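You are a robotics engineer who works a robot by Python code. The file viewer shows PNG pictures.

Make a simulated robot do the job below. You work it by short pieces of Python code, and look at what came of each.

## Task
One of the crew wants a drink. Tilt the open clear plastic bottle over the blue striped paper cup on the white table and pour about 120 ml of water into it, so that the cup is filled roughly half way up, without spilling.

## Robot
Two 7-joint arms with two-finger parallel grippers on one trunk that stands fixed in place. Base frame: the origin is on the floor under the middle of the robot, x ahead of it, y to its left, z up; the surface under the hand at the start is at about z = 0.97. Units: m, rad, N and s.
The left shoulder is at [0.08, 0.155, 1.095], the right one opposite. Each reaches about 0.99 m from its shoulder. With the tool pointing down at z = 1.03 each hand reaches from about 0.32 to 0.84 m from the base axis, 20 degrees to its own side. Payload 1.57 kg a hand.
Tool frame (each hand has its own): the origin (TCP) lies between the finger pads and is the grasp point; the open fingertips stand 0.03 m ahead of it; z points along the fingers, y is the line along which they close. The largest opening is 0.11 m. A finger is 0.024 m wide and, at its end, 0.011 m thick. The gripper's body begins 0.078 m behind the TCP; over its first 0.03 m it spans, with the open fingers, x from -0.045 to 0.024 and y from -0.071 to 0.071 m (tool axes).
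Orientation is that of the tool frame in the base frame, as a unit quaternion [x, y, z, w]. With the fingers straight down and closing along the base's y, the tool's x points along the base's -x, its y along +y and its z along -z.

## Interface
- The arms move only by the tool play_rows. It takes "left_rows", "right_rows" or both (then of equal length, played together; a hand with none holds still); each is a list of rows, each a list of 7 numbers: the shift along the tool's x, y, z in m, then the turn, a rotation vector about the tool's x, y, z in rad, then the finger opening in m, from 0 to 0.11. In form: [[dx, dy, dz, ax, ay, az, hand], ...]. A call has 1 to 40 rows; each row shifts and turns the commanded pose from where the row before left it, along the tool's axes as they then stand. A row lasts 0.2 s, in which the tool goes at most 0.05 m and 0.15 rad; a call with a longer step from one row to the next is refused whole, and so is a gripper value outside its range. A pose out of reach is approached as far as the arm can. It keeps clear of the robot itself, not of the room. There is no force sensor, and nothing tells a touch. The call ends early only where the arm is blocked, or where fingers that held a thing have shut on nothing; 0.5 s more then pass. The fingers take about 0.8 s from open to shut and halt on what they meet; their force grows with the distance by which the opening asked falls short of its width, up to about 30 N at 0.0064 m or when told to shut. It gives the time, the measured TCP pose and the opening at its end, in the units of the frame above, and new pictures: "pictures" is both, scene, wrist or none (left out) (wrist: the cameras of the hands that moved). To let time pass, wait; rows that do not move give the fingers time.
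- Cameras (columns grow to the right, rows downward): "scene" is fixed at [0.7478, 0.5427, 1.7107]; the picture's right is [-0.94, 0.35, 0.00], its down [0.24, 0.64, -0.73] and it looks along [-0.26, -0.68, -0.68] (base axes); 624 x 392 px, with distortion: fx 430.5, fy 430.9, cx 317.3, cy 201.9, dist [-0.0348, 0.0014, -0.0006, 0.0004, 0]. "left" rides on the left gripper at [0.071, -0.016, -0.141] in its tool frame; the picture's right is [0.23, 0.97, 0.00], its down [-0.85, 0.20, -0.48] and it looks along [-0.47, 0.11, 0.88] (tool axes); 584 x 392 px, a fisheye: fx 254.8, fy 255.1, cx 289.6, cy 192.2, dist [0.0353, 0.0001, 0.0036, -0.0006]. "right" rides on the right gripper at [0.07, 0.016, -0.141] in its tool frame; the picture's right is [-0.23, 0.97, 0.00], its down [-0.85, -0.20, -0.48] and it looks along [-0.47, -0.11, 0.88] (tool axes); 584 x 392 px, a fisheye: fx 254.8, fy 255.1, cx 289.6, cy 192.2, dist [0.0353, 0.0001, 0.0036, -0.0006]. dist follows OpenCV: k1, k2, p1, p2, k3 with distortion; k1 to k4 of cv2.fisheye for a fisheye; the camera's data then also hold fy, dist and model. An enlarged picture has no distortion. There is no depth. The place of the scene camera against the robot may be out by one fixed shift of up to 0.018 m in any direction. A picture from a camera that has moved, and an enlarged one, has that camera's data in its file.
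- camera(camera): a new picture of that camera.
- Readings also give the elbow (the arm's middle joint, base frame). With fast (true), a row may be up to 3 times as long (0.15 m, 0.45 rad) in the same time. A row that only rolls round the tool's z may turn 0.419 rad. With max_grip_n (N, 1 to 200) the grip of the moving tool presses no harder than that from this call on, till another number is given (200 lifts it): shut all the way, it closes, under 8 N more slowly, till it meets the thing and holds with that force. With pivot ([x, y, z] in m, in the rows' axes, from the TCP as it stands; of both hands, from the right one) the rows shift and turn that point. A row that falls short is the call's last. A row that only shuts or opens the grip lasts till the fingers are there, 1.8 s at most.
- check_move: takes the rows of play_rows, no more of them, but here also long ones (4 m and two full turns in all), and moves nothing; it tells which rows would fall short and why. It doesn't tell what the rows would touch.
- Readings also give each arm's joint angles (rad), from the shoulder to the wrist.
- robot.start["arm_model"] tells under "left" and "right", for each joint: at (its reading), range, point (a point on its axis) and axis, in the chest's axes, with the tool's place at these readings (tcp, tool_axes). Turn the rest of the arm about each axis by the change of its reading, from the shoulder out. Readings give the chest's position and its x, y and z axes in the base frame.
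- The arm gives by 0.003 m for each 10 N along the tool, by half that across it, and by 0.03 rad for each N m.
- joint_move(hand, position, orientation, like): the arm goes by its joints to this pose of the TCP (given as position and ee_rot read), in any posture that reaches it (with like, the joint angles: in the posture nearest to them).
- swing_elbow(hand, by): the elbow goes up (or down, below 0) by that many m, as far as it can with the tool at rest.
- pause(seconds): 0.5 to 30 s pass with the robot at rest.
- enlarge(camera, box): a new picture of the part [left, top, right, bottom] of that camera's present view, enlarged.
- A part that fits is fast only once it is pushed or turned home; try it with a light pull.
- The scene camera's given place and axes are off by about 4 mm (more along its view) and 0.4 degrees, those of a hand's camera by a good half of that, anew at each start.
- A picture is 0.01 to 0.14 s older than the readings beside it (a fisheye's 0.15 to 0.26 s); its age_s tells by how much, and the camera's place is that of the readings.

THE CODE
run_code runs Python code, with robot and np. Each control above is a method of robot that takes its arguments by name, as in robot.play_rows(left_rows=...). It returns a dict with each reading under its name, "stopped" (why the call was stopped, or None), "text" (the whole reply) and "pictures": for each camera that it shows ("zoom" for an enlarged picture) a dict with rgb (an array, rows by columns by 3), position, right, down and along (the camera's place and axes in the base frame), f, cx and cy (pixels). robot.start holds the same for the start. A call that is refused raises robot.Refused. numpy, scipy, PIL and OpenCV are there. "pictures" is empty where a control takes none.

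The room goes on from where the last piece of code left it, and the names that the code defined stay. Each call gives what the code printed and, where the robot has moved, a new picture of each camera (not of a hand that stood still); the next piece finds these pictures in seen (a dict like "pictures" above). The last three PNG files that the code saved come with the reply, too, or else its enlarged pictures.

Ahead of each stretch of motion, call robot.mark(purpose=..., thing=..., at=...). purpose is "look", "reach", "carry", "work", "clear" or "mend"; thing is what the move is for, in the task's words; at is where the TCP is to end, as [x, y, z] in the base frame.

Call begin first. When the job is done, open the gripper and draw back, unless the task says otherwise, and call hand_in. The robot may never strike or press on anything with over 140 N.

Request:
begin()

```text
The code runs in /workdir/runs/start0.
clock: 0.0
left_position: [0.4208, 0.1106, 1.39]
left_ee_rot: [0.0, 1.0, 0.001, 0.0]
left_width: 0.1099
left_joint angles: [-0.337, -0.005, 0.028, 1.295, -0.159, 1.904, 0.318]
left_elbow: [0.1143, 0.2084, 1.4838]
right_position: [0.4422, -0.2602, 1.3438]
right_ee_rot: [0.0, 1.0, 0.0, -0.001]
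right_width: 0.11
right_joint angles: [0.056, -0.026, -0.01, 1.389, -0.162, 1.765, -0.098]
right_elbow: [0.1076, -0.2202, 1.4814]
chest position: [0.0829, -0.0003, 1.0949]
chest axes: [[1.0, -0.0002, -0.0022], [0.0002, 1.0, 0.0002], [0.0022, -0.0002, 1.0]]
at 0 s; pictures: scene, right, left
```

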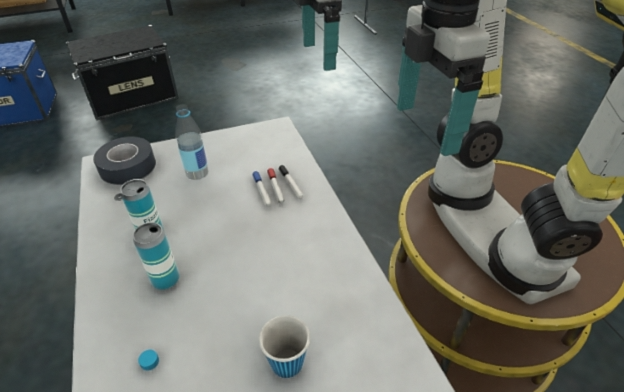

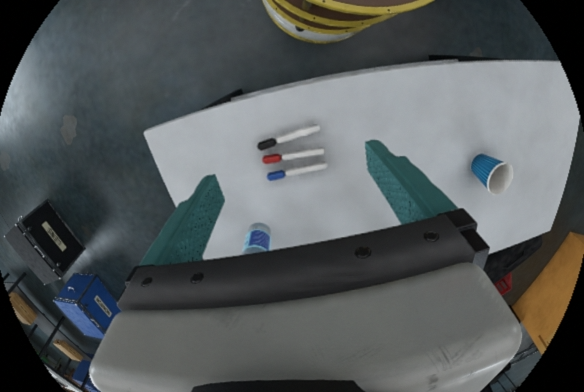

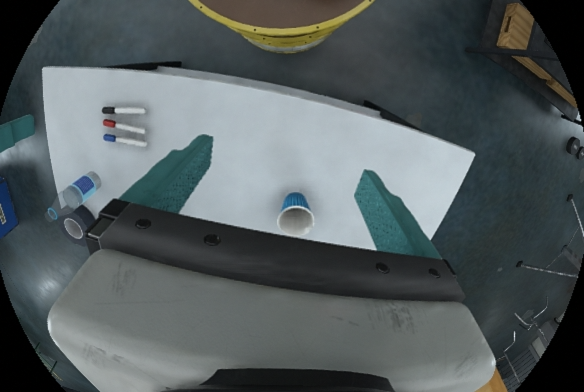

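```python
import json
s=robot.start
print(s.keys())
for k,v in s['pictures'].items():
    print(k,{a:(b if a!='rgb' else b.shape) for a,b in v.items()})
print(s['arm_model'])
z1=robot.enlarge(camera='scene',box=[150,95,240,190])
z2=robot.enlarge(camera='scene',box=[240,300,330,392])
for z in (z1,z2):
    print({a:(b if a!='rgb' else b.shape) for a,b in z['pictures']['zoom'].items()})
```

```text
dict_keys(['stopped', 'text', 'clock', 'left_position', 'left_ee_rot', 'left_width', 'left_joint angles', 'left_elbow', 'right_position', 'right_ee_rot', 'right_width', 'right_joint angles', 'right_elbow', 'chest position', 'chest axes', 'pictures', 'arm_model'])
scene {'position': array([0.7478, 0.5427, 1.7107]), 'right': array([-0.9357,  0.3528,  0.    ]), 'down': array([ 0.2405,  0.6378, -0.7317]), 'along': array([-0.2581, -0.6846, -0.6816]), 'f': 430.5, 'cx': 317.3, 'cy': 201.9, 'fy': 430.9, 'dist': array([-0.0348,  0.0014, -0.0006,  0.0004,  0.    ]), 'model': 'radial', 'age_s': 0.028, 'rgb': (392, 624, 3)}
right {'position': array([ 0.3724, -0.2433,  1.4843]), 'right': array([ 2.275e-01,  9.738e-01, -6.000e-04]), 'down': array([ 0.8549, -0.1995,  0.4788]), 'along': array([ 0.4661, -0.1095, -0.878 ]), 'f': 254.8, 'cx': 289.6, 'cy': 192.2, 'fy': 255.1, 'dist': array([ 0.0353,  0.0001,  0.0036, -0.0006]), 'model': 'fisheye', 'age_s': 0.199, 'rgb': (392, 584, 3)}
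left {'position': array([0.3506, 0.094 , 1.5317]), 'right': array([-2.252e-01,  9.743e-01,  8.000e-04]), 'down': array([0.856 , 0.1974, 0.4779]), 'along': array([ 0.4654,  0.1083, -0.8784]), 'f': 254.8, 'cx': 289.6, 'cy': 192.2, 'fy': 255.1, 'dist': array([ 0.0353,  0.0001,  0.0036, -0.0006]), 'model': 'fisheye', 'age_s': 0.178, 'rgb': (392, 584, 3)}
{'left': {'at': [-0.33667, -0.00489, 0.02845, 1.29538, -0.15848, 1.90363, 0.31713], 'range': [[-2.25147, 2.25147], [-1.46608, 2.05949], [-2.56563, 2.56563], [0.03491, 2.56563], [-2.86234, 2.86234], [-2.00713, 2.00713], [-3.00197, 3.00197]], 'point': [[-0.0021, 0.1313, -0.1478], [-0.0024, 0.1553, 0.0003], [-0.0032, 0.1742, 0.1164], [0.0309, 0.2049, 0.3898], [0.1207, 0.1818, 0.4624], [0.3328, 0.1121, 0.5404], [0.333, 0.1121, 0.4704]], 'axis': [[-0.0022, 0.1596, 0.9872], [0.3307, 0.9318, -0.1499], [0.0068, -0.1612, -0.9869], [0.3575, 0.9221, -0.1481], [-0.8968, 0.2947, -0.3298], [0.3119, 0.9501, 0.0009], [-0.0034, 0.0002, 1.0]], 'slides': [False, False, False, False, False, False, False], 'tcp': [0.3336, 0.112, 0.2974], 'tool_axes': [[-1.0, 0.0002, -0.0034], [0.0002, 1.0, -0.0002], [0.0034, -0.0002, -1.0]]}, 'right': {'at': [0.05568, -0.02653, -0.01012, 1.38858, -0.16301, 1.76523, -0.09861], 'range': [[-2.25147, 2.25147], [-1.46608, 2.05949], [-2.56563, 2.56563], [0.03491, 2.56563], [-2.86234, 2.86234], [-2.00713, 2.00713], [-3.00197, 3.00197]], 'point': [[-0.0021, -0.1309, -0.1478], [-0.0024, -0.1547, 0.0003], [-0.0058, -0.1733, 0.1165], [0.0248, -0.2192, 0.3882], [0.1253, -0.2354, 0.4473], [0.3561, -0.2583, 0.4938], [0.3563, -0.2583, 0.4238]], 'axis': [[0.0022, 0.1591, -0.9873], [0.0554, 0.9857, 0.1589], [-0.0286, -0.1576, 0.9871], [0.0655, 0.9851, 0.1591], [0.9757, -0.0966, 0.1965], [0.0985, 0.9951, 0.0001], [0.0034, -0.0003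, -1.0]], 'slides': [False, False, False, False, False, False, False], 'tcp': [0.3569, -0.2583, 0.2508], 'tool_axes': [[-1.0, 0.0001, -0.0034], [0.0001, 1.0, -0.0003], [0.0034, -0.0003, -1.0]]}}
{'position': array([0.7478, 0.5427, 1.7107]), 'right': array([-0.9357,  0.3528,  0.    ]), 'down': array([ 0.2405,  0.6378, -0.7317]), 'along': array([-0.2581, -0.6846, -0.6816]), 'f': 1748.6, 'cx': 811.6, 'cy': 436.5, 'age_s': 0.028, 'rgb': (388, 624, 3)}
{'position': array([0.7478, 0.5427, 1.7107]), 'right': array([-0.9357,  0.3528,  0.    ]), 'down': array([ 0.2405,  0.6378, -0.7317]), 'along': array([-0.2581, -0.6846, -0.6816]), 'f': 1790.1, 'cx': 447.7, 'cy': -408.4, 'age_s': 0.028, 'rgb': (388, 624, 3)}
at 0 s; pictures: 002_zoom.png, 003_zoom.png
```

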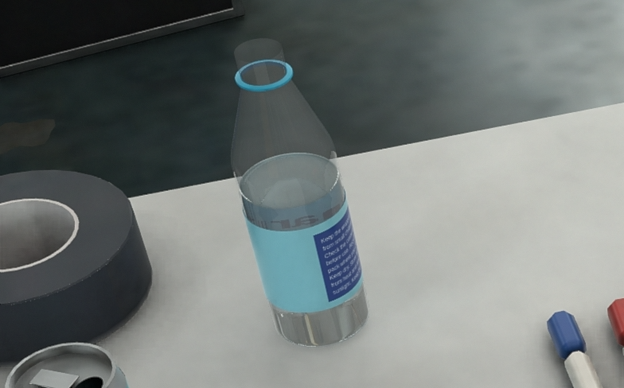

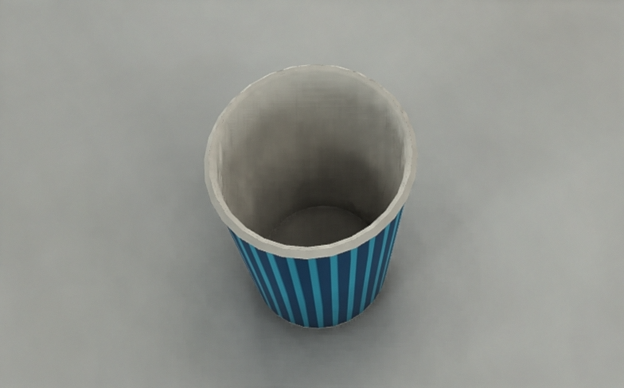

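```python
import cv2
from PIL import Image
from scipy.spatial.transform import Rotation as Rot
Z={}
Z['sb']=z1['pictures']['zoom'];Z['sc']=z2['pictures']['zoom']
Z['lb']=robot.enlarge(camera='left',box=[35,160,115,235])['pictures']['zoom']
Z['lc']=robot.enlarge(camera='left',box=[260,182,330,245])['pictures']['zoom']
Z['rc']=robot.enlarge(camera='right',box=[455,140,530,205])['pictures']['zoom']
for k in Z: print(k,{a:(b if a!='rgb' else b.shape) for a,b in Z[k].items()})
```

```text
sb {'position': array([0.7478, 0.5427, 1.7107]), 'right': array([-0.9357,  0.3528,  0.    ]), 'down': array([ 0.2405,  0.6378, -0.7317]), 'along': array([-0.2581, -0.6846, -0.6816]), 'f': 1748.6, 'cx': 811.6, 'cy': 436.5, 'age_s': 0.028, 'rgb': (388, 624, 3)}
sc {'position': array([0.7478, 0.5427, 1.7107]), 'right': array([-0.9357,  0.3528,  0.    ]), 'down': array([ 0.2405,  0.6378, -0.7317]), 'along': array([-0.2581, -0.6846, -0.6816]), 'f': 1790.1, 'cx': 447.7, 'cy': -408.4, 'age_s': 0.028, 'rgb': (388, 624, 3)}
lb {'position': array([0.3506, 0.094 , 1.5317]), 'right': array([-2.252e-01,  9.743e-01,  8.000e-04]), 'down': array([0.856 , 0.1974, 0.4779]), 'along': array([ 0.4654,  0.1083, -0.8784]), 'f': 880.4, 'cx': 1287.6, 'cy': 264.6, 'age_s': 0.178, 'rgb': (584, 584, 3)}
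lc {'position': array([0.3506, 0.094 , 1.5317]), 'right': array([-2.252e-01,  9.743e-01,  8.000e-04]), 'down': array([0.856 , 0.1974, 0.4779]), 'along': array([ 0.4654,  0.1083, -0.8784]), 'f': 2087.5, 'cx': 246.0, 'cy': 113.2, 'age_s': 0.178, 'rgb': (584, 584, 3)}
rc {'position': array([ 0.3724, -0.2433,  1.4843]), 'right': array([ 2.275e-01,  9.738e-01, -6.000e-04]), 'down': array([ 0.8549, -0.1995,  0.4788]), 'along': array([ 0.4661, -0.1095, -0.878 ]), 'f': 1009.5, 'cx': -751.9, 'cy': 401.8, 'age_s': 0.199, 'rgb': (584, 584, 3)}
at 0 s; pictures: 004_zoom.png, 005_zoom.png, 006_zoom.png
```

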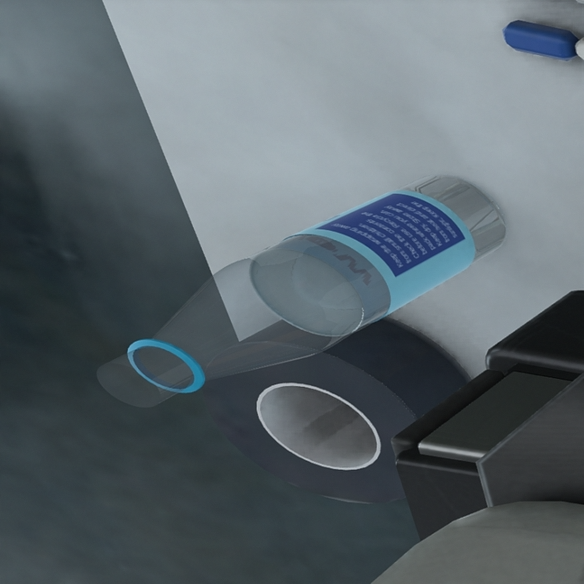

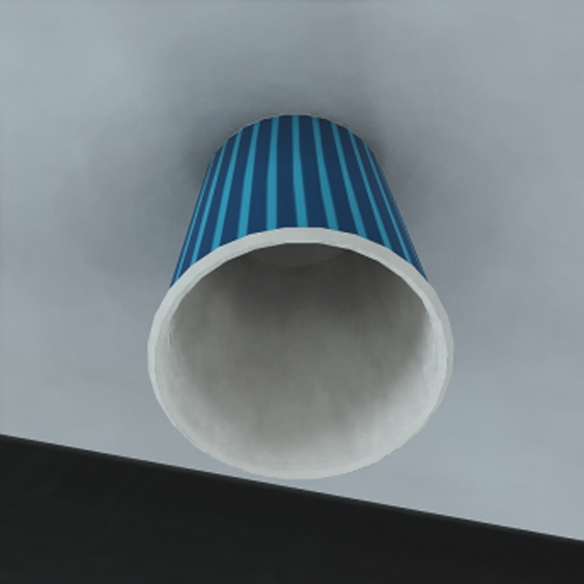

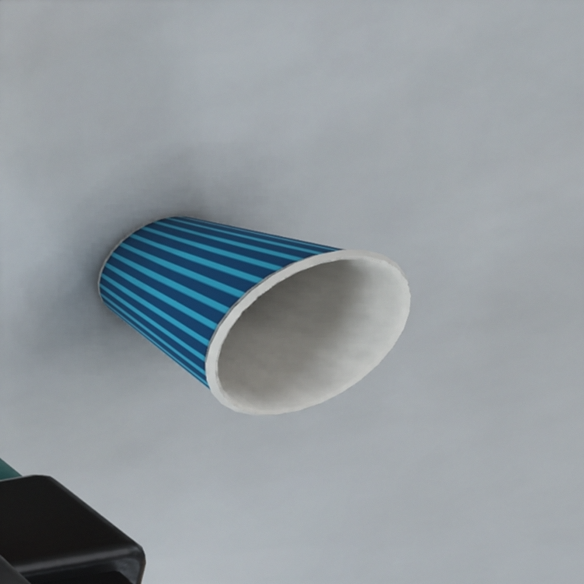

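```python
def ray(c,u,v):
    fy=c.get('fy',c['f'])
    K=np.array([[c['f'],0,c['cx']],[0,fy,c['cy']],[0,0,1.]])
    p=np.array([[[u,v]]],float)
    if c.get('model')=='fisheye': x,y=cv2.fisheye.undistortPoints(p,K,np.array(c['dist']))[0,0]
    elif c.get('model')=='radial': x,y=cv2.undistortPoints(p,K,np.array(c['dist']))[0,0]
    else: x,y=(u-c['cx'])/c['f'],(v-c['cy'])/fy
    d=x*c['right']+y*c['down']+c['along']
    return np.array(c['position']),d/np.linalg.norm(d)
def proj(c,P):
    P=np.atleast_2d(P)-c['position']
    q=np.stack([P@c['right'],P@c['down'],P@c['along']],1)
    fy=c.get('fy',c['f'])
    x=q[:,0]/q[:,2];y=q[:,1]/q[:,2]
    if c.get('model')=='fisheye':
        r=np.hypot(q[:,0],q[:,1]);t=np.arctan2(r,q[:,2]);k=c['dist']
        td=t*(1+k[0]*t**2+k[1]*t**4+k[2]*t**6+k[3]*t**8)
        x=q[:,0]/r*td;y=q[:,1]/r*td
    elif c.get('model')=='radial':
        k1,k2,p1,p2,k3=c['dist'];r2=x*x+y*y;g=1+k1*r2+k2*r2**2+k3*r2**3
        x,y=x*g+2*p1*x*y+p2*(r2+2*x*x),y*g+p1*(r2+2*y*y)+2*p2*x*y
    return np.stack([c['f']*x+c['cx'],fy*y+c['cy']],1)
def tri(obs):
    A=np.zeros((3,3));b=np.zeros(3);R=[]
    for c,u,v in obs:
        o,d=ray(c,u,v);M=np.eye(3)-np.outer(d,d);A+=M;b+=M@o;R.append((o,M))
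    p=np.linalg.solve(A,b)
    return p,[round(float(np.linalg.norm(M@(p-o))),4) for o,M in R]
def onz(c,u,v,z):
    o,d=ray(c,u,v);return o+d*(z-o[2])/d[2]
np.set_printoptions(precision=4,suppress=True)
print('cup rim',tri([(Z['sc'],311,161),(Z['lc'],300.5,353),(Z['rc'],308,332)]))
print('cup rim hands',tri([(Z['lc'],300.5,353),(Z['rc'],308,332)]))
print('ring',tri([(Z['sb'],263.5,75),(Z['lb'],166,366)]))
print('water',tri([(Z['sb'],290,180),(Z['lb'],308,288)]))
P=s['pictures']
print('table corner',tri([(P['scene'],289,117),(P['left'],43,67),(P['right'],144,131)]))
print('blue cap marker',tri([(P['scene'],257,177),(P['left'],110,138),(P['right'],276,175)]))
print('black cap marker',tri([(P['scene'],283,170),(P['left'],108,110),(P['right'],266,143)]))
for n,(u,v) in dict(cap=(149,360),can1=(165,278),can2=(149,225),tape=(127,168),c1=(82,157),c2=(73,391),e=(452,391)).items():
    print(n,onz(P['scene'],u,v,0.97))
```

```text
cup rim (array([0.6693, 0.1831, 1.0638]), [0.0007, 0.0014, 0.0009])
cup rim hands (array([0.6684, 0.1828, 1.0645]), [0.0011, 0.0011])
ring (array([ 0.7323, -0.4049,  1.1651]), [0.0031, 0.0031])
water (array([ 0.7315, -0.4072,  1.089 ]), [0.0037, 0.0037])
table corner (array([ 0.4163, -0.5858,  0.9801]), [0.0029, 0.0029, 0.0004])
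blue cap marker (array([ 0.5886, -0.3235,  0.9893]), [0.0025, 0.0026, 0.0008])
black cap marker (array([ 0.5153, -0.3261,  0.99  ]), [0.0032, 0.0021, 0.0017])
cap [0.9041 0.0862 0.97  ]
can1 [ 0.8552 -0.0932  0.97  ]
can2 [ 0.874  -0.2676  0.97  ]
tape [ 0.9136 -0.5169  0.97  ]
c1 [ 1.0344 -0.6171  0.97  ]
c2 [1.0349 0.1    0.97  ]
e [0.4186 0.3292 0.97  ]
at 0 s; pictures: none, as the robot has not moved
```

```python
Z['sb1']=robot.enlarge(camera='scene',box=[160,98,220,150])['pictures']['zoom']
Z['sb2']=robot.enlarge(camera='scene',box=[165,130,225,184])['pictures']['zoom']
Z['rb']=robot.enlarge(camera='right',box=[230,210,285,265])['pictures']['zoom']
for k in ['sb1','sb2','rb']: print(k,Z[k]['f'],Z[k]['cx'],Z[k]['cy'],Z[k]['rgb'].shape)
```

```text
sb1 3186.6 1258.9 772.9 (388, 624, 3)
sb2 3076.4 1189.5 516.0 (388, 624, 3)
rb 2178.6 576.9 -108.5 (584, 584, 3)
at 0 s; pictures: 007_zoom.png, 008_zoom.png, 009_zoom.png
```

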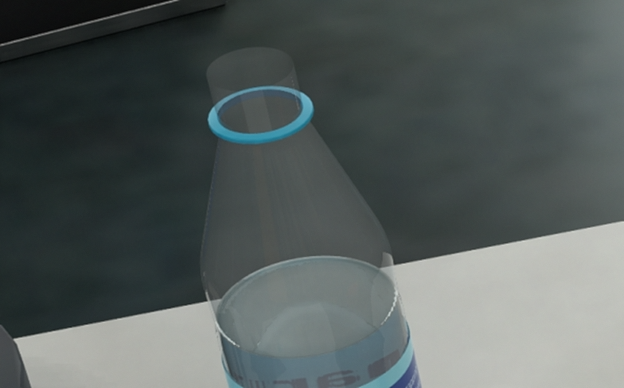

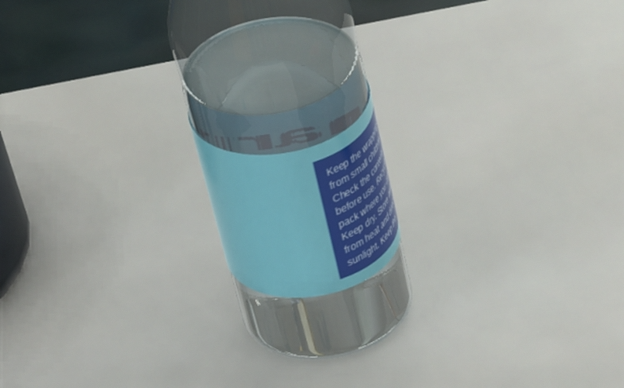

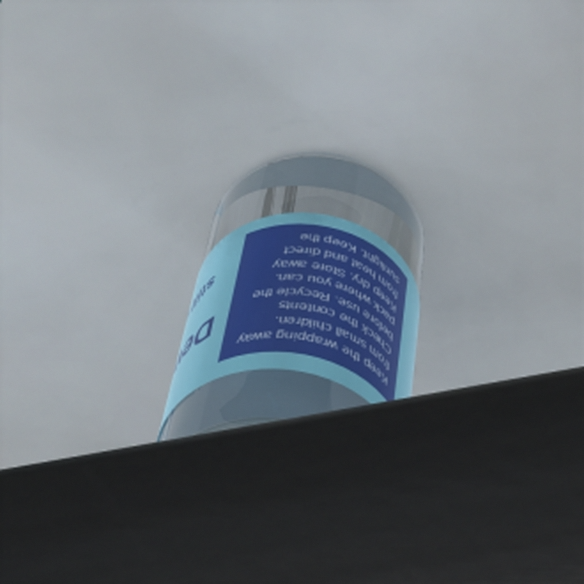

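```python
from scipy.optimize import least_squares
def circ(cx,cy,z,r,n=360):
    t=np.linspace(0,2*np.pi,n);return np.stack([cx+r*np.cos(t),cy+r*np.sin(t),np.full(n,z)],1)
def cres(c,pts,cx,cy,z,r):
    out=[]
    for u,v in pts:
        p=onz(c,u,v,z);out.append(np.hypot(p[0]-cx,p[1]-cy)-r)
    return np.array(out)*1000
# label corners
print(tri([(Z['sb2'],339,279),(Z['rb'],411,272),(Z['lb'],465,237)]))
print(tri([(Z['rb'],411,272),(Z['lb'],465,237)]))
obs={'ring':[('sb1',[(208,122),(314,106),(255,143),(265,86),(290,134),(225,139),(225,96),(295,89)]),('lb',[(127,352),(205,380),(147,339),(185,393),(175,346),(150,383)])],
'mouth':[('sb1',[(207,74),(250,47),(292,60),(225,54),(275,49)]),('lb',[(96,374),(115,397),(140,406),(103,387)])],
'water':[('sb2',[(183,74),(270,17),(358,52),(215,111),(330,96),(215,34),(320,22),(350,76)]),('lb',[(250,272),(275,312),(330,336),(365,313),(300,328)])],
'ltop':[('sb2',[(195,135),(250,154),(300,151),(345,129),(369,102)]),('rb',[(175,403),(220,376),(280,368),(330,379),(370,402)])],
'lbot':[('sb2',[(240,283),(290,298),(340,291),(380,273),(398,252)]),('rb',[(215,243),(260,218),(305,212),(360,224),(405,256)])],
'base':[('sb2',[(260,339),(315,358),(360,348),(398,324),(408,302)]),('rb',[(245,177),(285,157),(320,152),(365,163),(400,188)])]}
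names=list(obs)
def f(x):
    r=[]
    for i,n in enumerate(names):
        for cam,pts in obs[n]:
            c=dict(Z[cam])
            j={'s':0,'l':1,'r':2}[cam[0]]
            c['position']=c['position']+x[2+j*3:5+j*3]
            r+=list(cres(c,pts,x[0],x[1],x[11+2*i],x[12+2*i]))
    r+=list(x[2:5]*1000/8*.5)+list(x[5:8]*1000/4*.5)+list(x[8:11]*1000/3.5*.5)
    return np.array(r)
x0=np.r_[.732,-.405,np.zeros(9),1.165,.018,1.18,.015,1.09,.03,1.07,.032,1.0,.032,.975,.03]
sol=least_squares(f,x0);x=sol.x
print(x[:2],x[2:11],np.std(sol.fun))
for i,n in enumerate(names):print(n,x[11+2*i:13+2*i])
xb=x
obs={'rim':[('sc',[(205,170),(310,65),(417,155),(305,259),(240,238),(390,220),(235,97),(385,91)]),('lc',[(148,360),(300,227),(454,355),(300,479),(195,265),(405,262),(195,445),(405,445)]),('rc',[(206,370),(260,415),(411,300),(350,250),(260,285),(350,385),(395,263)])],
'base':[('sc',[(280,317),(315,329),(350,321),(372,301)]),('lc',[(230,138),(290,114),(345,128),(260,120)]),('rc',[(98,285),(110,256),(140,228),(165,218)])],
'rimin':[('sc',[(221,170),(305,246),(404,160),(250,231),(370,224)]),('lc',[(168,345),(300,242),(432,340),(215,272),(385,268)])]}
names=list(obs)
x0=np.r_[.669,.183,np.zeros(9),1.064,.04,.975,.028,1.064,.036]
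sol=least_squares(f,x0);x=sol.x
print(x[:2],x[2:11],np.std(sol.fun))
for i,n in enumerate(names):print(n,x[11+2*i:13+2*i])
xc=x
```

```text
(array([ 0.7259, -0.3732,  1.0175]), [0.004, 0.002, 0.0021])
(array([ 0.7249, -0.3721,  1.0161]), [0.0, 0.0])
[ 0.731  -0.4026] [-0.002  -0.0009 -0.005  -0.0003 -0.0002  0.0024  0.0006  0.0003 -0.0009] 0.3538924720036242
ring [1.1656 0.017 ]
mouth [1.182  0.0131]
water [1.0916 0.0299]
ltop [1.0766 0.0318]
lbot [1.0134 0.0315]
base [0.9834 0.0288]
[0.6706 0.1833] [ 0.0005 -0.0006 -0.0034  0.0015 -0.0001  0.0008 -0.0013  0.0002  0.0001] 0.28609556512201806
rim [1.0647 0.0416]
base [0.9776 0.0282]
rimin [1.0632 0.036 ]
at 0 s; pictures: none, as the robot has not moved
```

```python
from scipy.spatial.transform import Slerp
def Rtool(yaw,pitch):
    y,p=np.radians([yaw,pitch])
    z=np.array([np.cos(y)*np.cos(p),np.sin(y)*np.cos(p),-np.sin(p)])
    yy=np.array([-np.sin(y),np.cos(y),0]);return Rot.from_matrix(np.stack([np.cross(yy,z),yy,z],1))
def torows(p0,R0,poses,w):
    rows=[];ws=np.broadcast_to(w,len(poses))
    for (p,R),wi in zip(poses,ws):
        rows.append([*map(float,R0.inv().apply(p-p0)),*map(float,(R0.inv()*R).as_rotvec()),float(wi)]);p0,R0=p,R
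    return rows
def mx(rows):
    r=np.array(rows);return len(r),np.linalg.norm(r[:,:3],axis=1).max(),np.linalg.norm(r[:,3:6],axis=1).max()
def ease(t): return t*t*(3-2*t)
def bez(P,t):
    P=[np.array(p,float) for p in P]
    while len(P)>1:P=[a*(1-t)+b*t for a,b in zip(P[:-1],P[1:])]
    return P[0]
def slerp(R0,R1,t): return R0*Rot.from_rotvec((R0.inv()*R1).as_rotvec()*t)
def pose(st,h='right'): return np.array(st[h+'_position']),Rot.from_quat(st[h+'_ee_rot'])
B=np.array([0.731,-0.403]);G=np.r_[B,1.058]
p0,R0=pose(s)
for yaw in (-25,-15,0,10):
  for pitch in (25,):
    Rg=Rtool(yaw,pitch);pre=G-0.11*Rg.apply([0,0,1])
    n=16
    ps=[(bez([p0,p0*.4+pre*.6+[0,0,0.03],pre],ease((i+1)/n)),slerp(R0,Rg,ease((i+1)/n))) for i in range(n)]
    ps+=[(pre+(G-pre)*(i+1)/4,Rg) for i in range(4)]
    rows=torows(p0,R0,ps,0.11)
    r=robot.check_move(right_rows=rows);print(yaw,pitch,mx(rows),r)
# outline overlay
prof=[(0.980,0.028),(0.984,0.0312),(1.108,0.0312),(1.122,0.0295),(1.162,0.0150),(1.168,0.0135),(1.182,0.0135)]
def overlay(cam,shift,sc=2):
    c=dict(Z[cam]);c['position']=c['position']+shift
    im=cv2.resize(c['rgb'],None,fx=sc,fy=sc,interpolation=cv2.INTER_CUBIC)
    im=np.clip((im/255.)**0.7*255,0,255).astype(np.uint8)
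    m=np.zeros(im.shape[:2],np.uint8)
    for z in np.arange(prof[0][0],prof[-1][0]+1e-6,0.001):
        r=np.interp(z,*zip(*prof));q=(proj(c,circ(xb[0],xb[1],z,r))+.5)*sc-.5
        cv2.fillPoly(m,[q.round().astype(np.int32)],255)
    cs,_=cv2.findContours(m,cv2.RETR_EXTERNAL,cv2.CHAIN_APPROX_NONE)
    for p in cs[0][::10,0]:cv2.circle(im,tuple(map(int,p)),1,(255,0,0),-1)
    Image.fromarray(im).save(f'ov_{cam}.png')
overlay('sb1',xb[2:5]);overlay('lb',xb[5:8]);overlay('sb2',xb[2:5])
```

```text
-25 25 (20, np.float64(0.030664409568401458), np.float64(0.11272441959889729)) {'stopped': None, 'text': 'every row is in reach', 'every row is in reach': '', 'pictures': {}}
-15 25 (20, np.float64(0.03084500241020369), np.float64(0.1084622511505184)) {'stopped': None, 'text': 'every row is in reach', 'every row is in reach': '', 'pictures': {}}
0 25 (20, np.float64(0.03162617498576167), np.float64(0.1059885871619936)) {'stopped': None, 'text': 'every row is in reach', 'every row is in reach': '', 'pictures': {}}
10 25 (20, np.float64(0.032445848179019826), np.float64(0.10709512645722997)) {'stopped': None, 'text': 'every row is in reach', 'every row is in reach': '', 'pictures': {}}
at 0 s; pictures: scene, ov_sb1.png, ov_lb.png, ov_sb2.png
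```

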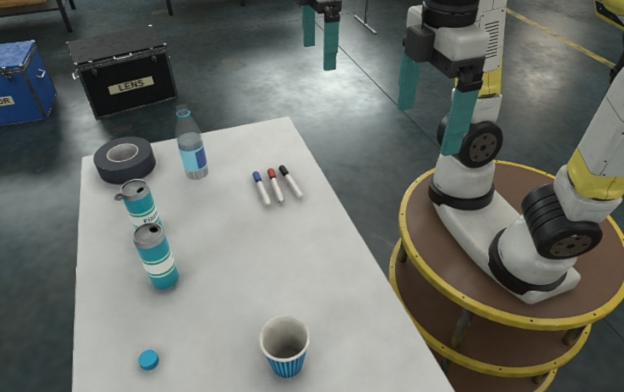

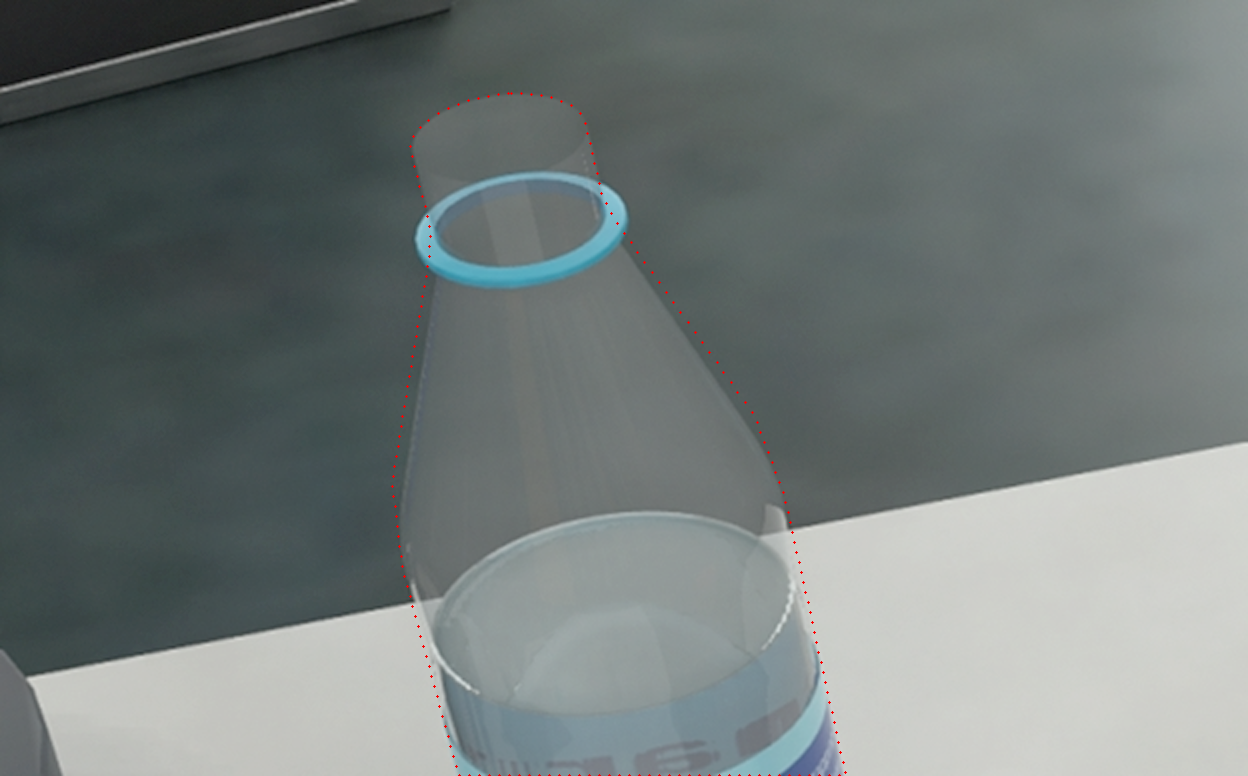

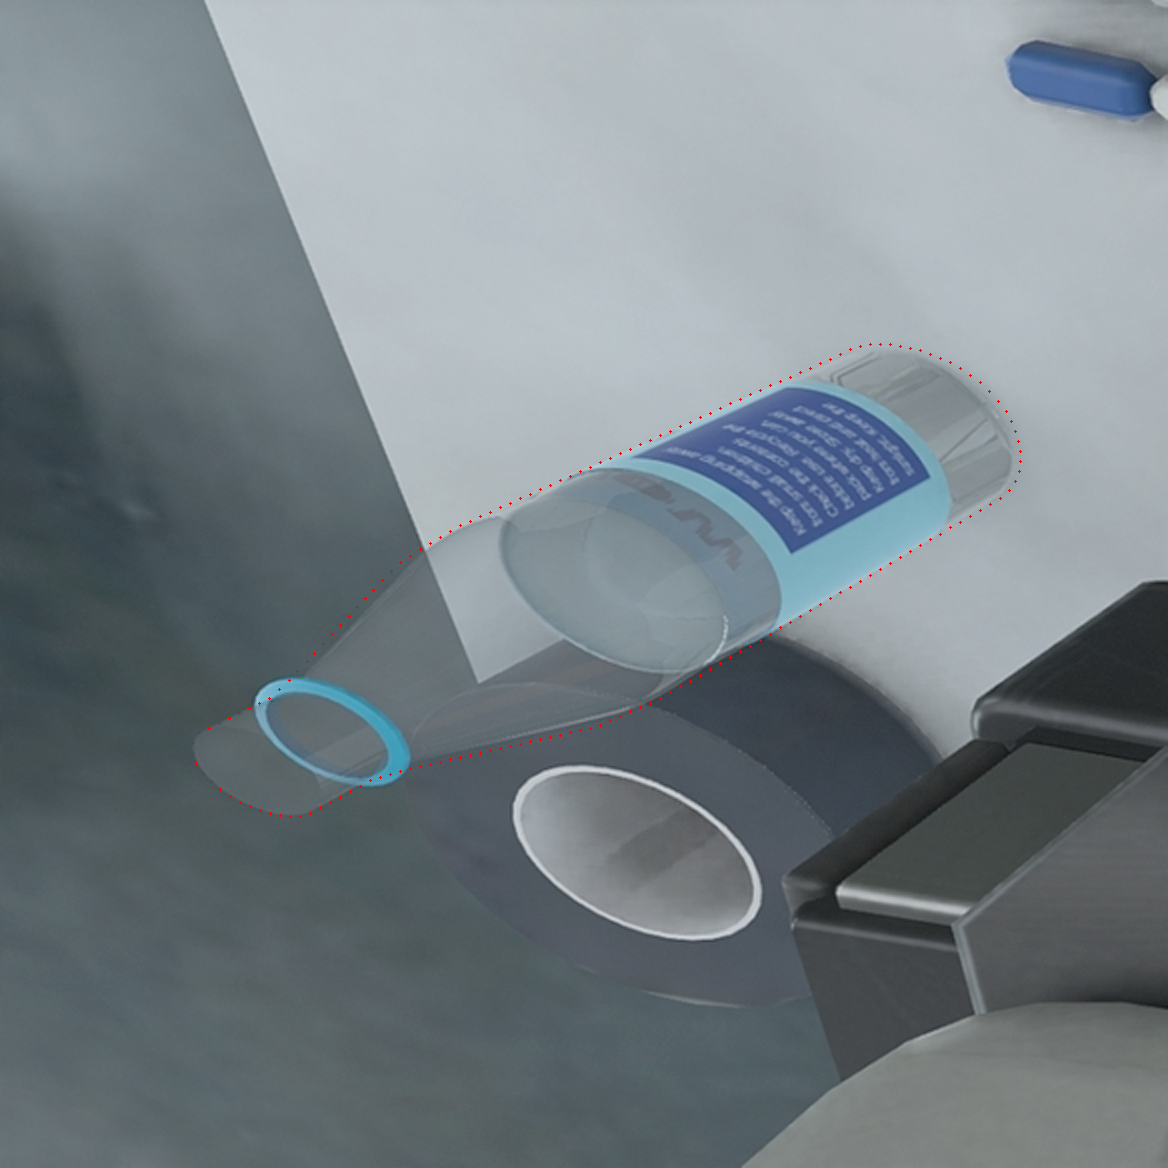

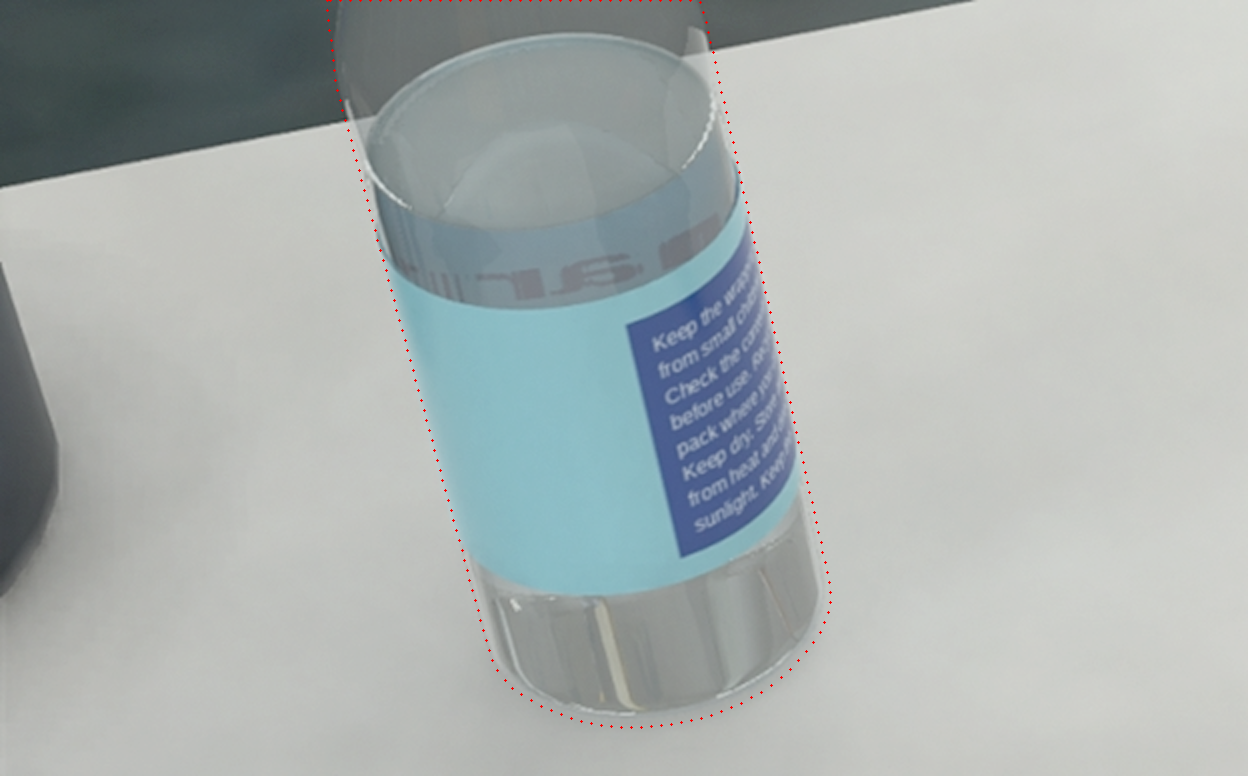

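```python
inner=[(0.9835,0.0285),(0.986,0.0300),(1.108,0.0300),(1.122,0.028),(1.162,0.0130),(1.168,0.0125),(1.182,0.0125)]
zz=np.arange(inner[0][0],inner[-1][0],0.0002)+.0001;rr=np.interp(zz,*zip(*inner))
def kept(th,head=0):
    t=np.radians(th)
    # height = z cos t - s sin t ; water where height < lip height+head
    s0=((zz-1.182)*np.cos(t)-head)/np.sin(t)+0.0125
    a=np.clip(s0/rr,-1,1)
    return (rr**2*(np.arccos(a)-a*np.sqrt(1-a*a))).sum()*.0002*1e6
V0=(np.pi*rr**2)[zz<1.0916].sum()*200
print('V0',V0,'cap',(np.pi*rr**2).sum()*200)
for th in range(60,94,2):print(th,round(kept(th)),round(kept(th,.002)),round(V0-kept(th)))
am=s['arm_model']['right'];Cp=np.array(s['chest position']);CA=np.array(s['chest axes']).T
def fk(q,all=False):
    R=np.eye(3);t=np.zeros(3);pts=[]
    for i in range(7):
        a=np.array(am['axis'][i]);p=np.array(am['point'][i]);pts.append(Cp+CA@(R@p+t))
        Ri=Rot.from_rotvec(a/np.linalg.norm(a)*(q[i]-am['at'][i])).as_matrix()
        t=t+R@(p-Ri@p);R=R@Ri
    P=Cp+CA@(R@np.array(am['tcp'])+t);RR=Rot.from_matrix(CA@R@np.array(am['tool_axes']).T)
    return (P,RR,pts) if all else (P,RR)
def ik(q,p,R):
    q=np.array(q,float)
    for _ in range(40):
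        P,RR=fk(q);e=np.r_[p-P,.3*(R*RR.inv()).as_rotvec()]
        if np.linalg.norm(e)<1e-4:break
        J=np.zeros((6,7))
        for i in range(7):
            d=q.copy();d[i]+=1e-5;P2,R2=fk(d);J[:,i]=np.r_[P2-P,.3*(R2*RR.inv()).as_rotvec()]/1e-5
        q+=J.T@np.linalg.solve(J@J.T+1e-4*np.eye(6),e)
    return q
C=np.array([0.6700,0.1832]);RIM=1.0647
def pourpose(yaw,pitch,th,lip,L=0.124):
    y=np.radians(yaw);ax=np.array([np.cos(y),np.sin(y),0]);d=np.array([-np.sin(y),np.cos(y),0])
    T=Rot.from_rotvec(-ax*np.radians(th))
    return lip-T.apply(d*0.013+[0,0,L]),T*Rtool(yaw,pitch)
for gy,pitch,py in ((-20,25,15),(-5,25,15),(-5,25,30),(5,25,15),(-35,25,15)):
    Rg=Rtool(gy,pitch);pre=G-0.11*Rg.apply([0,0,1])
    way=[(p0,R0),(pre,Rg),(G,Rg),(G+[-.01,0,.06],Rg),(np.array([.69,-.15,1.125]),Rtool((gy+py)/2,pitch)),(np.array([.70,.04,1.125]),Rtool(py,pitch)),pourpose(py,pitch,60,np.r_[C-[0,.015],1.12]),pourpose(py,pitch,88,np.r_[C-[0,.015],1.085])]
    q=np.array(am['at']);print(gy,pitch,py)
    for (a,Ra),(b,Rb) in zip(way[:-1],way[1:]):
        for t in np.linspace(0,1,9)[1:]:q=ik(q,a+(b-a)*t,slerp(Ra,Rb,t))
        print('  ',b,q.round(2),fk(q,True)[2][3].round(2))
    print(robot.check_move(right_rows=torows(p0,R0,way[1:],0.11))['text'])
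_=robot.enlarge(camera='scene',box=[380,0,520,160])
```

```text
V0 305.5813099811703 cap 453.8246834903835
60 436 440 -130
62 431 437 -126
64 426 432 -121
66 420 427 -114
68 412 420 -107
70 403 412 -97
72 391 401 -85
74 376 388 -70
76 356 370 -50
78 329 346 -24
80 295 314 10
82 258 277 48
84 218 238 87
86 179 199 127
88 140 159 166
90 103 121 203
92 68 85 237
-20 25 15
   [ 0.6373 -0.3689  1.1045] [ 0.42  0.21  0.1   2.24 -2.95  0.51  2.83] [ 0.19 -0.26  1.46]
   [ 0.731 -0.403  1.058] [ 0.42  0.48  0.09  1.95 -2.96  0.49  2.81] [ 0.28 -0.29  1.41]
   [ 0.721 -0.403  1.118] [ 0.38  0.36  0.05  1.94 -2.9   0.36  2.76] [ 0.24 -0.27  1.43]
   [ 0.69  -0.15   1.125] [ 0.04  0.26  0.14  2.18 -2.67  0.49  2.6 ] [ 0.22 -0.21  1.46]
   [0.7   0.04  1.125] [-0.17  0.39  0.24  2.06 -2.61  0.46  2.5 ] [ 0.26 -0.17  1.45]
   [0.6995 0.0582 1.0693] [-0.65  0.67 -0.11  2.04 -2.3   1.02  1.61] [ 0.3  -0.04  1.4 ]
   [0.7022 0.0481 1.0937] [-0.76  0.73 -0.24  2.04 -2.33  1.2   1.28] [ 0.3  -0.01  1.39]
every row is in reach
-5 25 15
   [ 0.6317 -0.3943  1.1045] [ 0.16  0.24 -0.43  2.18  2.29  0.58 -2.64] [ 0.2  -0.25  1.46]
   [ 0.731 -0.403  1.058] [ 0.16  0.51 -0.39  1.91  2.38  0.58 -2.6 ] [ 0.3  -0.26  1.41]
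   [ 0.721 -0.403  1.118] [ 0.17  0.38 -0.35  1.9   2.22  0.46 -2.47] [ 0.26 -0.25  1.43]
   [ 0.69  -0.15   1.125] [-0.42  0.27 -0.46  2.18  2.94  0.42 -3.04] [ 0.21 -0.17  1.47]
   [0.7   0.04  1.125] [-0.75  0.42 -0.46  2.06  3.24  0.38 -3.18] [ 0.23 -0.09  1.45]
   [0.6995 0.0582 1.0693] [-1.37  1.07 -1.11  2.04  3.74  0.49 -3.85] [0.18 0.15 1.32]
   [0.7022 0.0481 1.0937] [-1.46  1.35 -1.3   2.04  3.79  0.5  -4.06] [0.16 0.21 1.23]
right hand would fall short: row 6, 7 (row 6: the arm would meet the other arm; short by 0.037 m and 0.646 rad; another posture of the arm reaches the last pose)
-5 25 30
   [ 0.6317 -0.3943  1.1045] [ 0.16  0.24 -0.43  2.18  2.29  0.58 -2.64] [ 0.2  -0.25  1.46]
   [ 0.731 -0.403  1.058] [ 0.16  0.51 -0.39  1.91  2.38  0.58 -2.6 ] [ 0.3  -0.26  1.41]
   [ 0.721 -0.403  1.118] [ 0.17  0.38 -0.35  1.9   2.22  0.46 -2.47] [ 0.26 -0.25  1.43]
   [ 0.69  -0.15   1.125] [-0.22  0.26 -0.31  2.16  2.57  0.44 -2.82] [ 0.22 -0.2   1.46]
   [0.7   0.04  1.125] [-0.36  0.38 -0.14  2.03  2.53  0.39 -2.79] [ 0.25 -0.15  1.45]
   [0.7269 0.0696 1.0693] [-1.1   0.87 -0.87  2.04  3.34  0.74 -3.85] [0.25 0.07 1.37]
   [0.7322 0.0605 1.0937] [-1.23  1.08 -1.07  2.04  3.46  0.87 -4.11] [0.23 0.14 1.31]
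right hand would fall short: row 6, 7 (row 6: the arm would meet the other arm; short by 0.007 m and 0.105 rad; another posture of the arm reaches the last pose)
5 25 15
   [ 0.6317 -0.4117  1.1045] [ 0.35  0.28 -0.36  2.07  1.9   0.72 -2.41] [ 0.21 -0.27  1.45]
   [ 0.731 -0.403  1.058] [ 0.3   0.53 -0.31  1.84  2.04  0.67 -2.43] [ 0.3  -0.28  1.4 ]
   [ 0.721 -0.403  1.118] [ 0.29  0.41 -0.3   1.83  1.87  0.6  -2.25] [ 0.26 -0.27  1.43]
   [ 0.69  -0.15   1.125] [-0.24  0.26 -0.31  2.17  2.71  0.43 -2.92] [ 0.21 -0.19  1.46]
   [0.7   0.04  1.125] [-0.72  0.41 -0.42  2.06  3.28  0.38 -3.23] [ 0.23 -0.1   1.45]
   [0.6995 0.0582 1.0693] [-1.35  1.02 -1.06  2.04  3.8   0.52 -3.95] [0.19 0.14 1.33]
   [0.7022 0.0481 1.0937] [-1.44  1.29 -1.25  2.04  3.86  0.55 -4.18] [0.17 0.2  1.25]
right hand would fall short: row 6, 7 (row 6: the arm would meet the other arm; short by 0.036 m and 0.646 rad; another posture of the arm reaches the last pose)
-35 25 15
   [ 0.6493 -0.3458  1.1045] [ 0.15  0.27  0.04  2.19 -2.27  0.71  2.46] [ 0.22 -0.23  1.45]
   [ 0.731 -0.403  1.058] [ 0.24  0.51  0.01  1.92 -2.39  0.63  2.51] [ 0.3  -0.26  1.41]
   [ 0.721 -0.403  1.118] [ 0.19  0.4  -0.03  1.91 -2.24  0.54  2.34] [ 0.26 -0.25  1.43]
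   [ 0.69  -0.15   1.125] [-0.01  0.28  0.18  2.17 -2.37  0.6   2.42] [ 0.23 -0.21  1.46]
   [0.7   0.04  1.125] [-0.1   0.4   0.33  2.06 -2.58  0.48  2.44] [ 0.26 -0.18  1.44]
   [0.6995 0.0582 1.0693] [-0.57  0.66 -0.    2.04 -2.31  1.06  1.57] [ 0.31 -0.06  1.4 ]
   [0.7022 0.0481 1.0937] [-0.67  0.72 -0.14  2.04 -2.34  1.25  1.24] [ 0.31 -0.02  1.39]
every row is in reach
at 0 s; pictures: scene, 020_zoom.png
```

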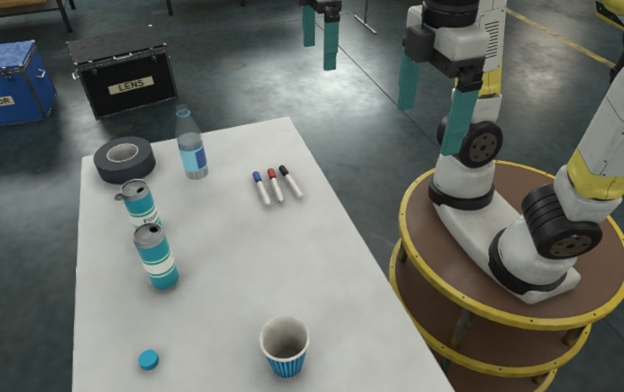

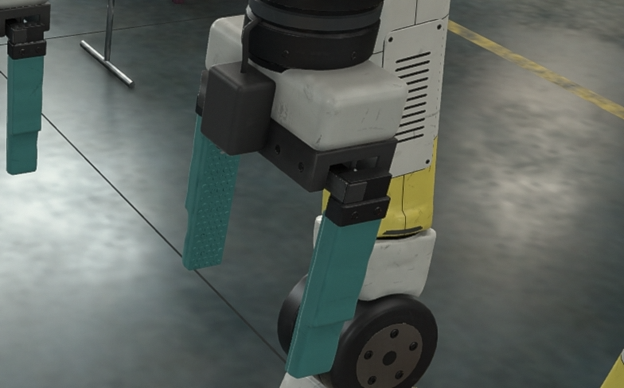

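```python
for n,(u,v) in dict(can1=(149,235),can2=(135,189)).items(): print(n,onz(P['scene'],u,v,1.10),onz(P['scene'],u,v,1.09))
GY,PITCH=-35,25
Rg=Rtool(GY,PITCH);zt=Rg.apply([0,0,1]);pre=G-0.10*zt
n=16
ps=[]
for i in range(n):
    t=ease((i+1)/n)
    ps.append((bez([p0,pre-0.10*zt+[0,0,0.02],pre],t),Rtool(GY*(1-(1-t)**1.6),90+(PITCH-90)*t)))
q=np.array(am['at'])
for p,R in ps:
    q=ik(q,p,R);print(p,q.round(2))
rows=torows(p0,R0,ps,0.11);print(mx(rows),robot.check_move(right_rows=rows)['text'])
```

```text
can1 [ 0.8542 -0.0976  1.1   ] [ 0.8559 -0.1081  1.09  ]
can2 [ 0.8715 -0.2481  1.1   ] [ 0.8735 -0.2611  1.09  ]
[ 0.4453 -0.2611  1.3397] [ 0.06 -0.02 -0.01  1.4  -0.16  1.74 -0.09]
[ 0.4541 -0.2636  1.3284] [ 0.06 -0.03 -0.02  1.44 -0.16  1.67 -0.07]
[ 0.4675 -0.2675  1.3114] [ 0.07 -0.04 -0.03  1.5  -0.16  1.56 -0.03]
[ 0.4844 -0.2727  1.2901] [ 0.08 -0.05 -0.03  1.58 -0.17  1.42  0.03]
[ 0.5037 -0.2789  1.2661] [ 0.09 -0.06 -0.03  1.67 -0.19  1.25  0.1 ]
[ 0.5244 -0.2861  1.241 ] [ 0.09 -0.06 -0.03  1.76 -0.23  1.07  0.2 ]
[ 0.5454 -0.294   1.216 ] [ 0.1  -0.05 -0.03  1.85 -0.31  0.88  0.33]
[ 0.566  -0.3023  1.1923] [ 0.11 -0.03 -0.02  1.94 -0.46  0.7   0.51]
[ 0.5854 -0.3109  1.1706] [ 0.11  0.01 -0.    2.01 -0.7   0.54  0.8 ]
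[ 0.6032 -0.3194  1.1516] [ 0.1   0.06 -0.01  2.07 -1.07  0.45  1.2 ]
[ 0.6188 -0.3276  1.1355] [ 0.07  0.11 -0.05  2.11 -1.49  0.43  1.65]
[ 0.6319 -0.3351  1.1226] [ 0.05  0.17 -0.07  2.14 -1.84  0.48  2.02]
[ 0.6425 -0.3415  1.1128] [ 0.05  0.22 -0.07  2.15 -2.06  0.55  2.26]
[ 0.6503 -0.3466  1.1058] [ 0.07  0.26 -0.06  2.16 -2.2   0.62  2.4 ]
[ 0.6551 -0.3499  1.1017] [ 0.08  0.29 -0.05  2.17 -2.27  0.67  2.47]
[ 0.6568 -0.351   1.1003] [ 0.09  0.3  -0.05  2.17 -2.3   0.68  2.49]
(16, np.float64(0.033589197573133014), np.float64(0.12334107620003856)) every row is in reach
at 0 s; pictures: scene
```

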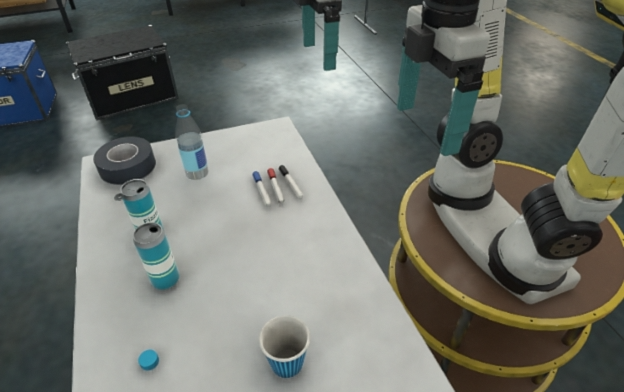

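```python
n=19
ps=[]
for i in range(n):
    t=ease((i+1)/n)
    ps.append((bez([p0,pre-0.10*zt+[0,0,0.02],pre],t),Rtool(GY*(1-(1-t)**1.6),90+(PITCH-90)*t)))
rows=torows(p0,R0,ps,0.11)
robot.mark(purpose='reach',thing='open clear plastic bottle',at=[float(v) for v in G])
st=robot.play_rows(right_rows=rows)
print(st['text'])
def err(st,p,R):
    a,b=pose(st);print('err mm',(a-p)*1000,'deg',np.degrees((b*R.inv()).as_rotvec()))
err(st,pre,Rg)
```

```text
clock: 4.8
left_position: [0.4208, 0.111, 1.3901]
left_ee_rot: [0.0, 1.0, 0.001, 0.0]
left_width: 0.1099
left_joint angles: [-0.337, -0.005, 0.028, 1.295, -0.159, 1.906, 0.316]
left_elbow: [0.1143, 0.2084, 1.4838]
right_position: [0.6564, -0.3505, 1.1016]
right_ee_rot: [0.253, 0.804, -0.162, 0.512]
right_width: 0.11
right_joint angles: [0.103, 0.286, -0.028, 2.175, -2.295, 0.688, 2.485]
right_elbow: [0.2288, -0.2295, 1.4521]
right joints allow a turn about the tool's z of: [0.524, -6.283]
chest position: [0.0833, -0.0003, 1.0949]
chest axes: [[1.0, 0.0, -0.0025], [0.0, 1.0, 0.0003], [0.0025, -0.0003, 1.0]]
err mm [-0.3596  0.5163  1.3382] deg [-0.0698  0.0427  0.0128]
at 5 s; pictures: scene, right
```

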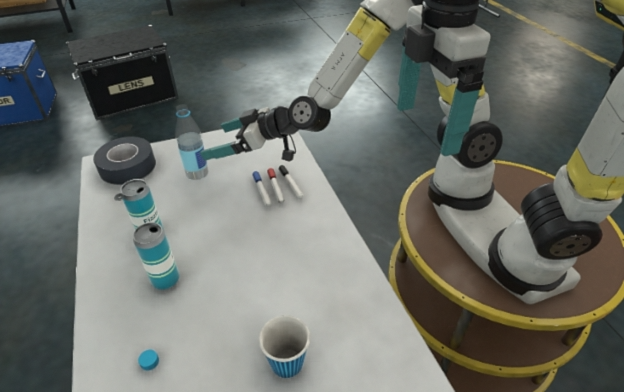

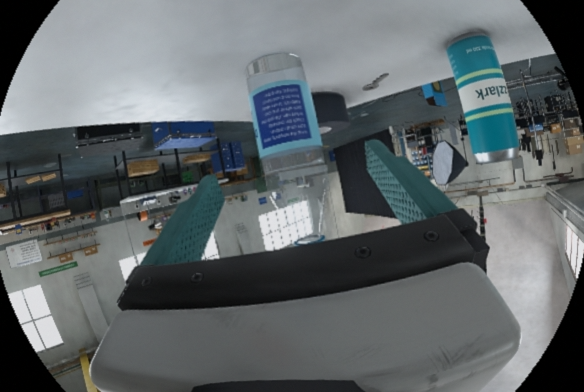

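```python
Z['rb2']=robot.enlarge(camera='right',box=[200,45,380,255])['pictures']['zoom']
print({a:(b if a!='rgb' else b.shape) for a,b in Z['rb2'].items()})
overlay('rb2',np.zeros(3))
zz_=robot.enlarge(camera='scene',box=[170,80,340,200])['pictures']['zoom']
Image.fromarray(cv2.resize(zz_['rgb'],None,fx=2,fy=2)).save('sc.png')
```

```text
{'position': array([ 0.5369, -0.2473,  1.0969]), 'right': array([0.6359, 0.7443, 0.2041]), 'down': array([-0.1729, -0.1203,  0.9776]), 'along': array([ 0.7521, -0.6569,  0.0522]), 'f': 627.0, 'cx': 290.6, 'cy': 420.3, 'age_s': 0.21, 'rgb': (584, 584, 3)}
at 5 s; pictures: ov_rb2.png, sc.png
```

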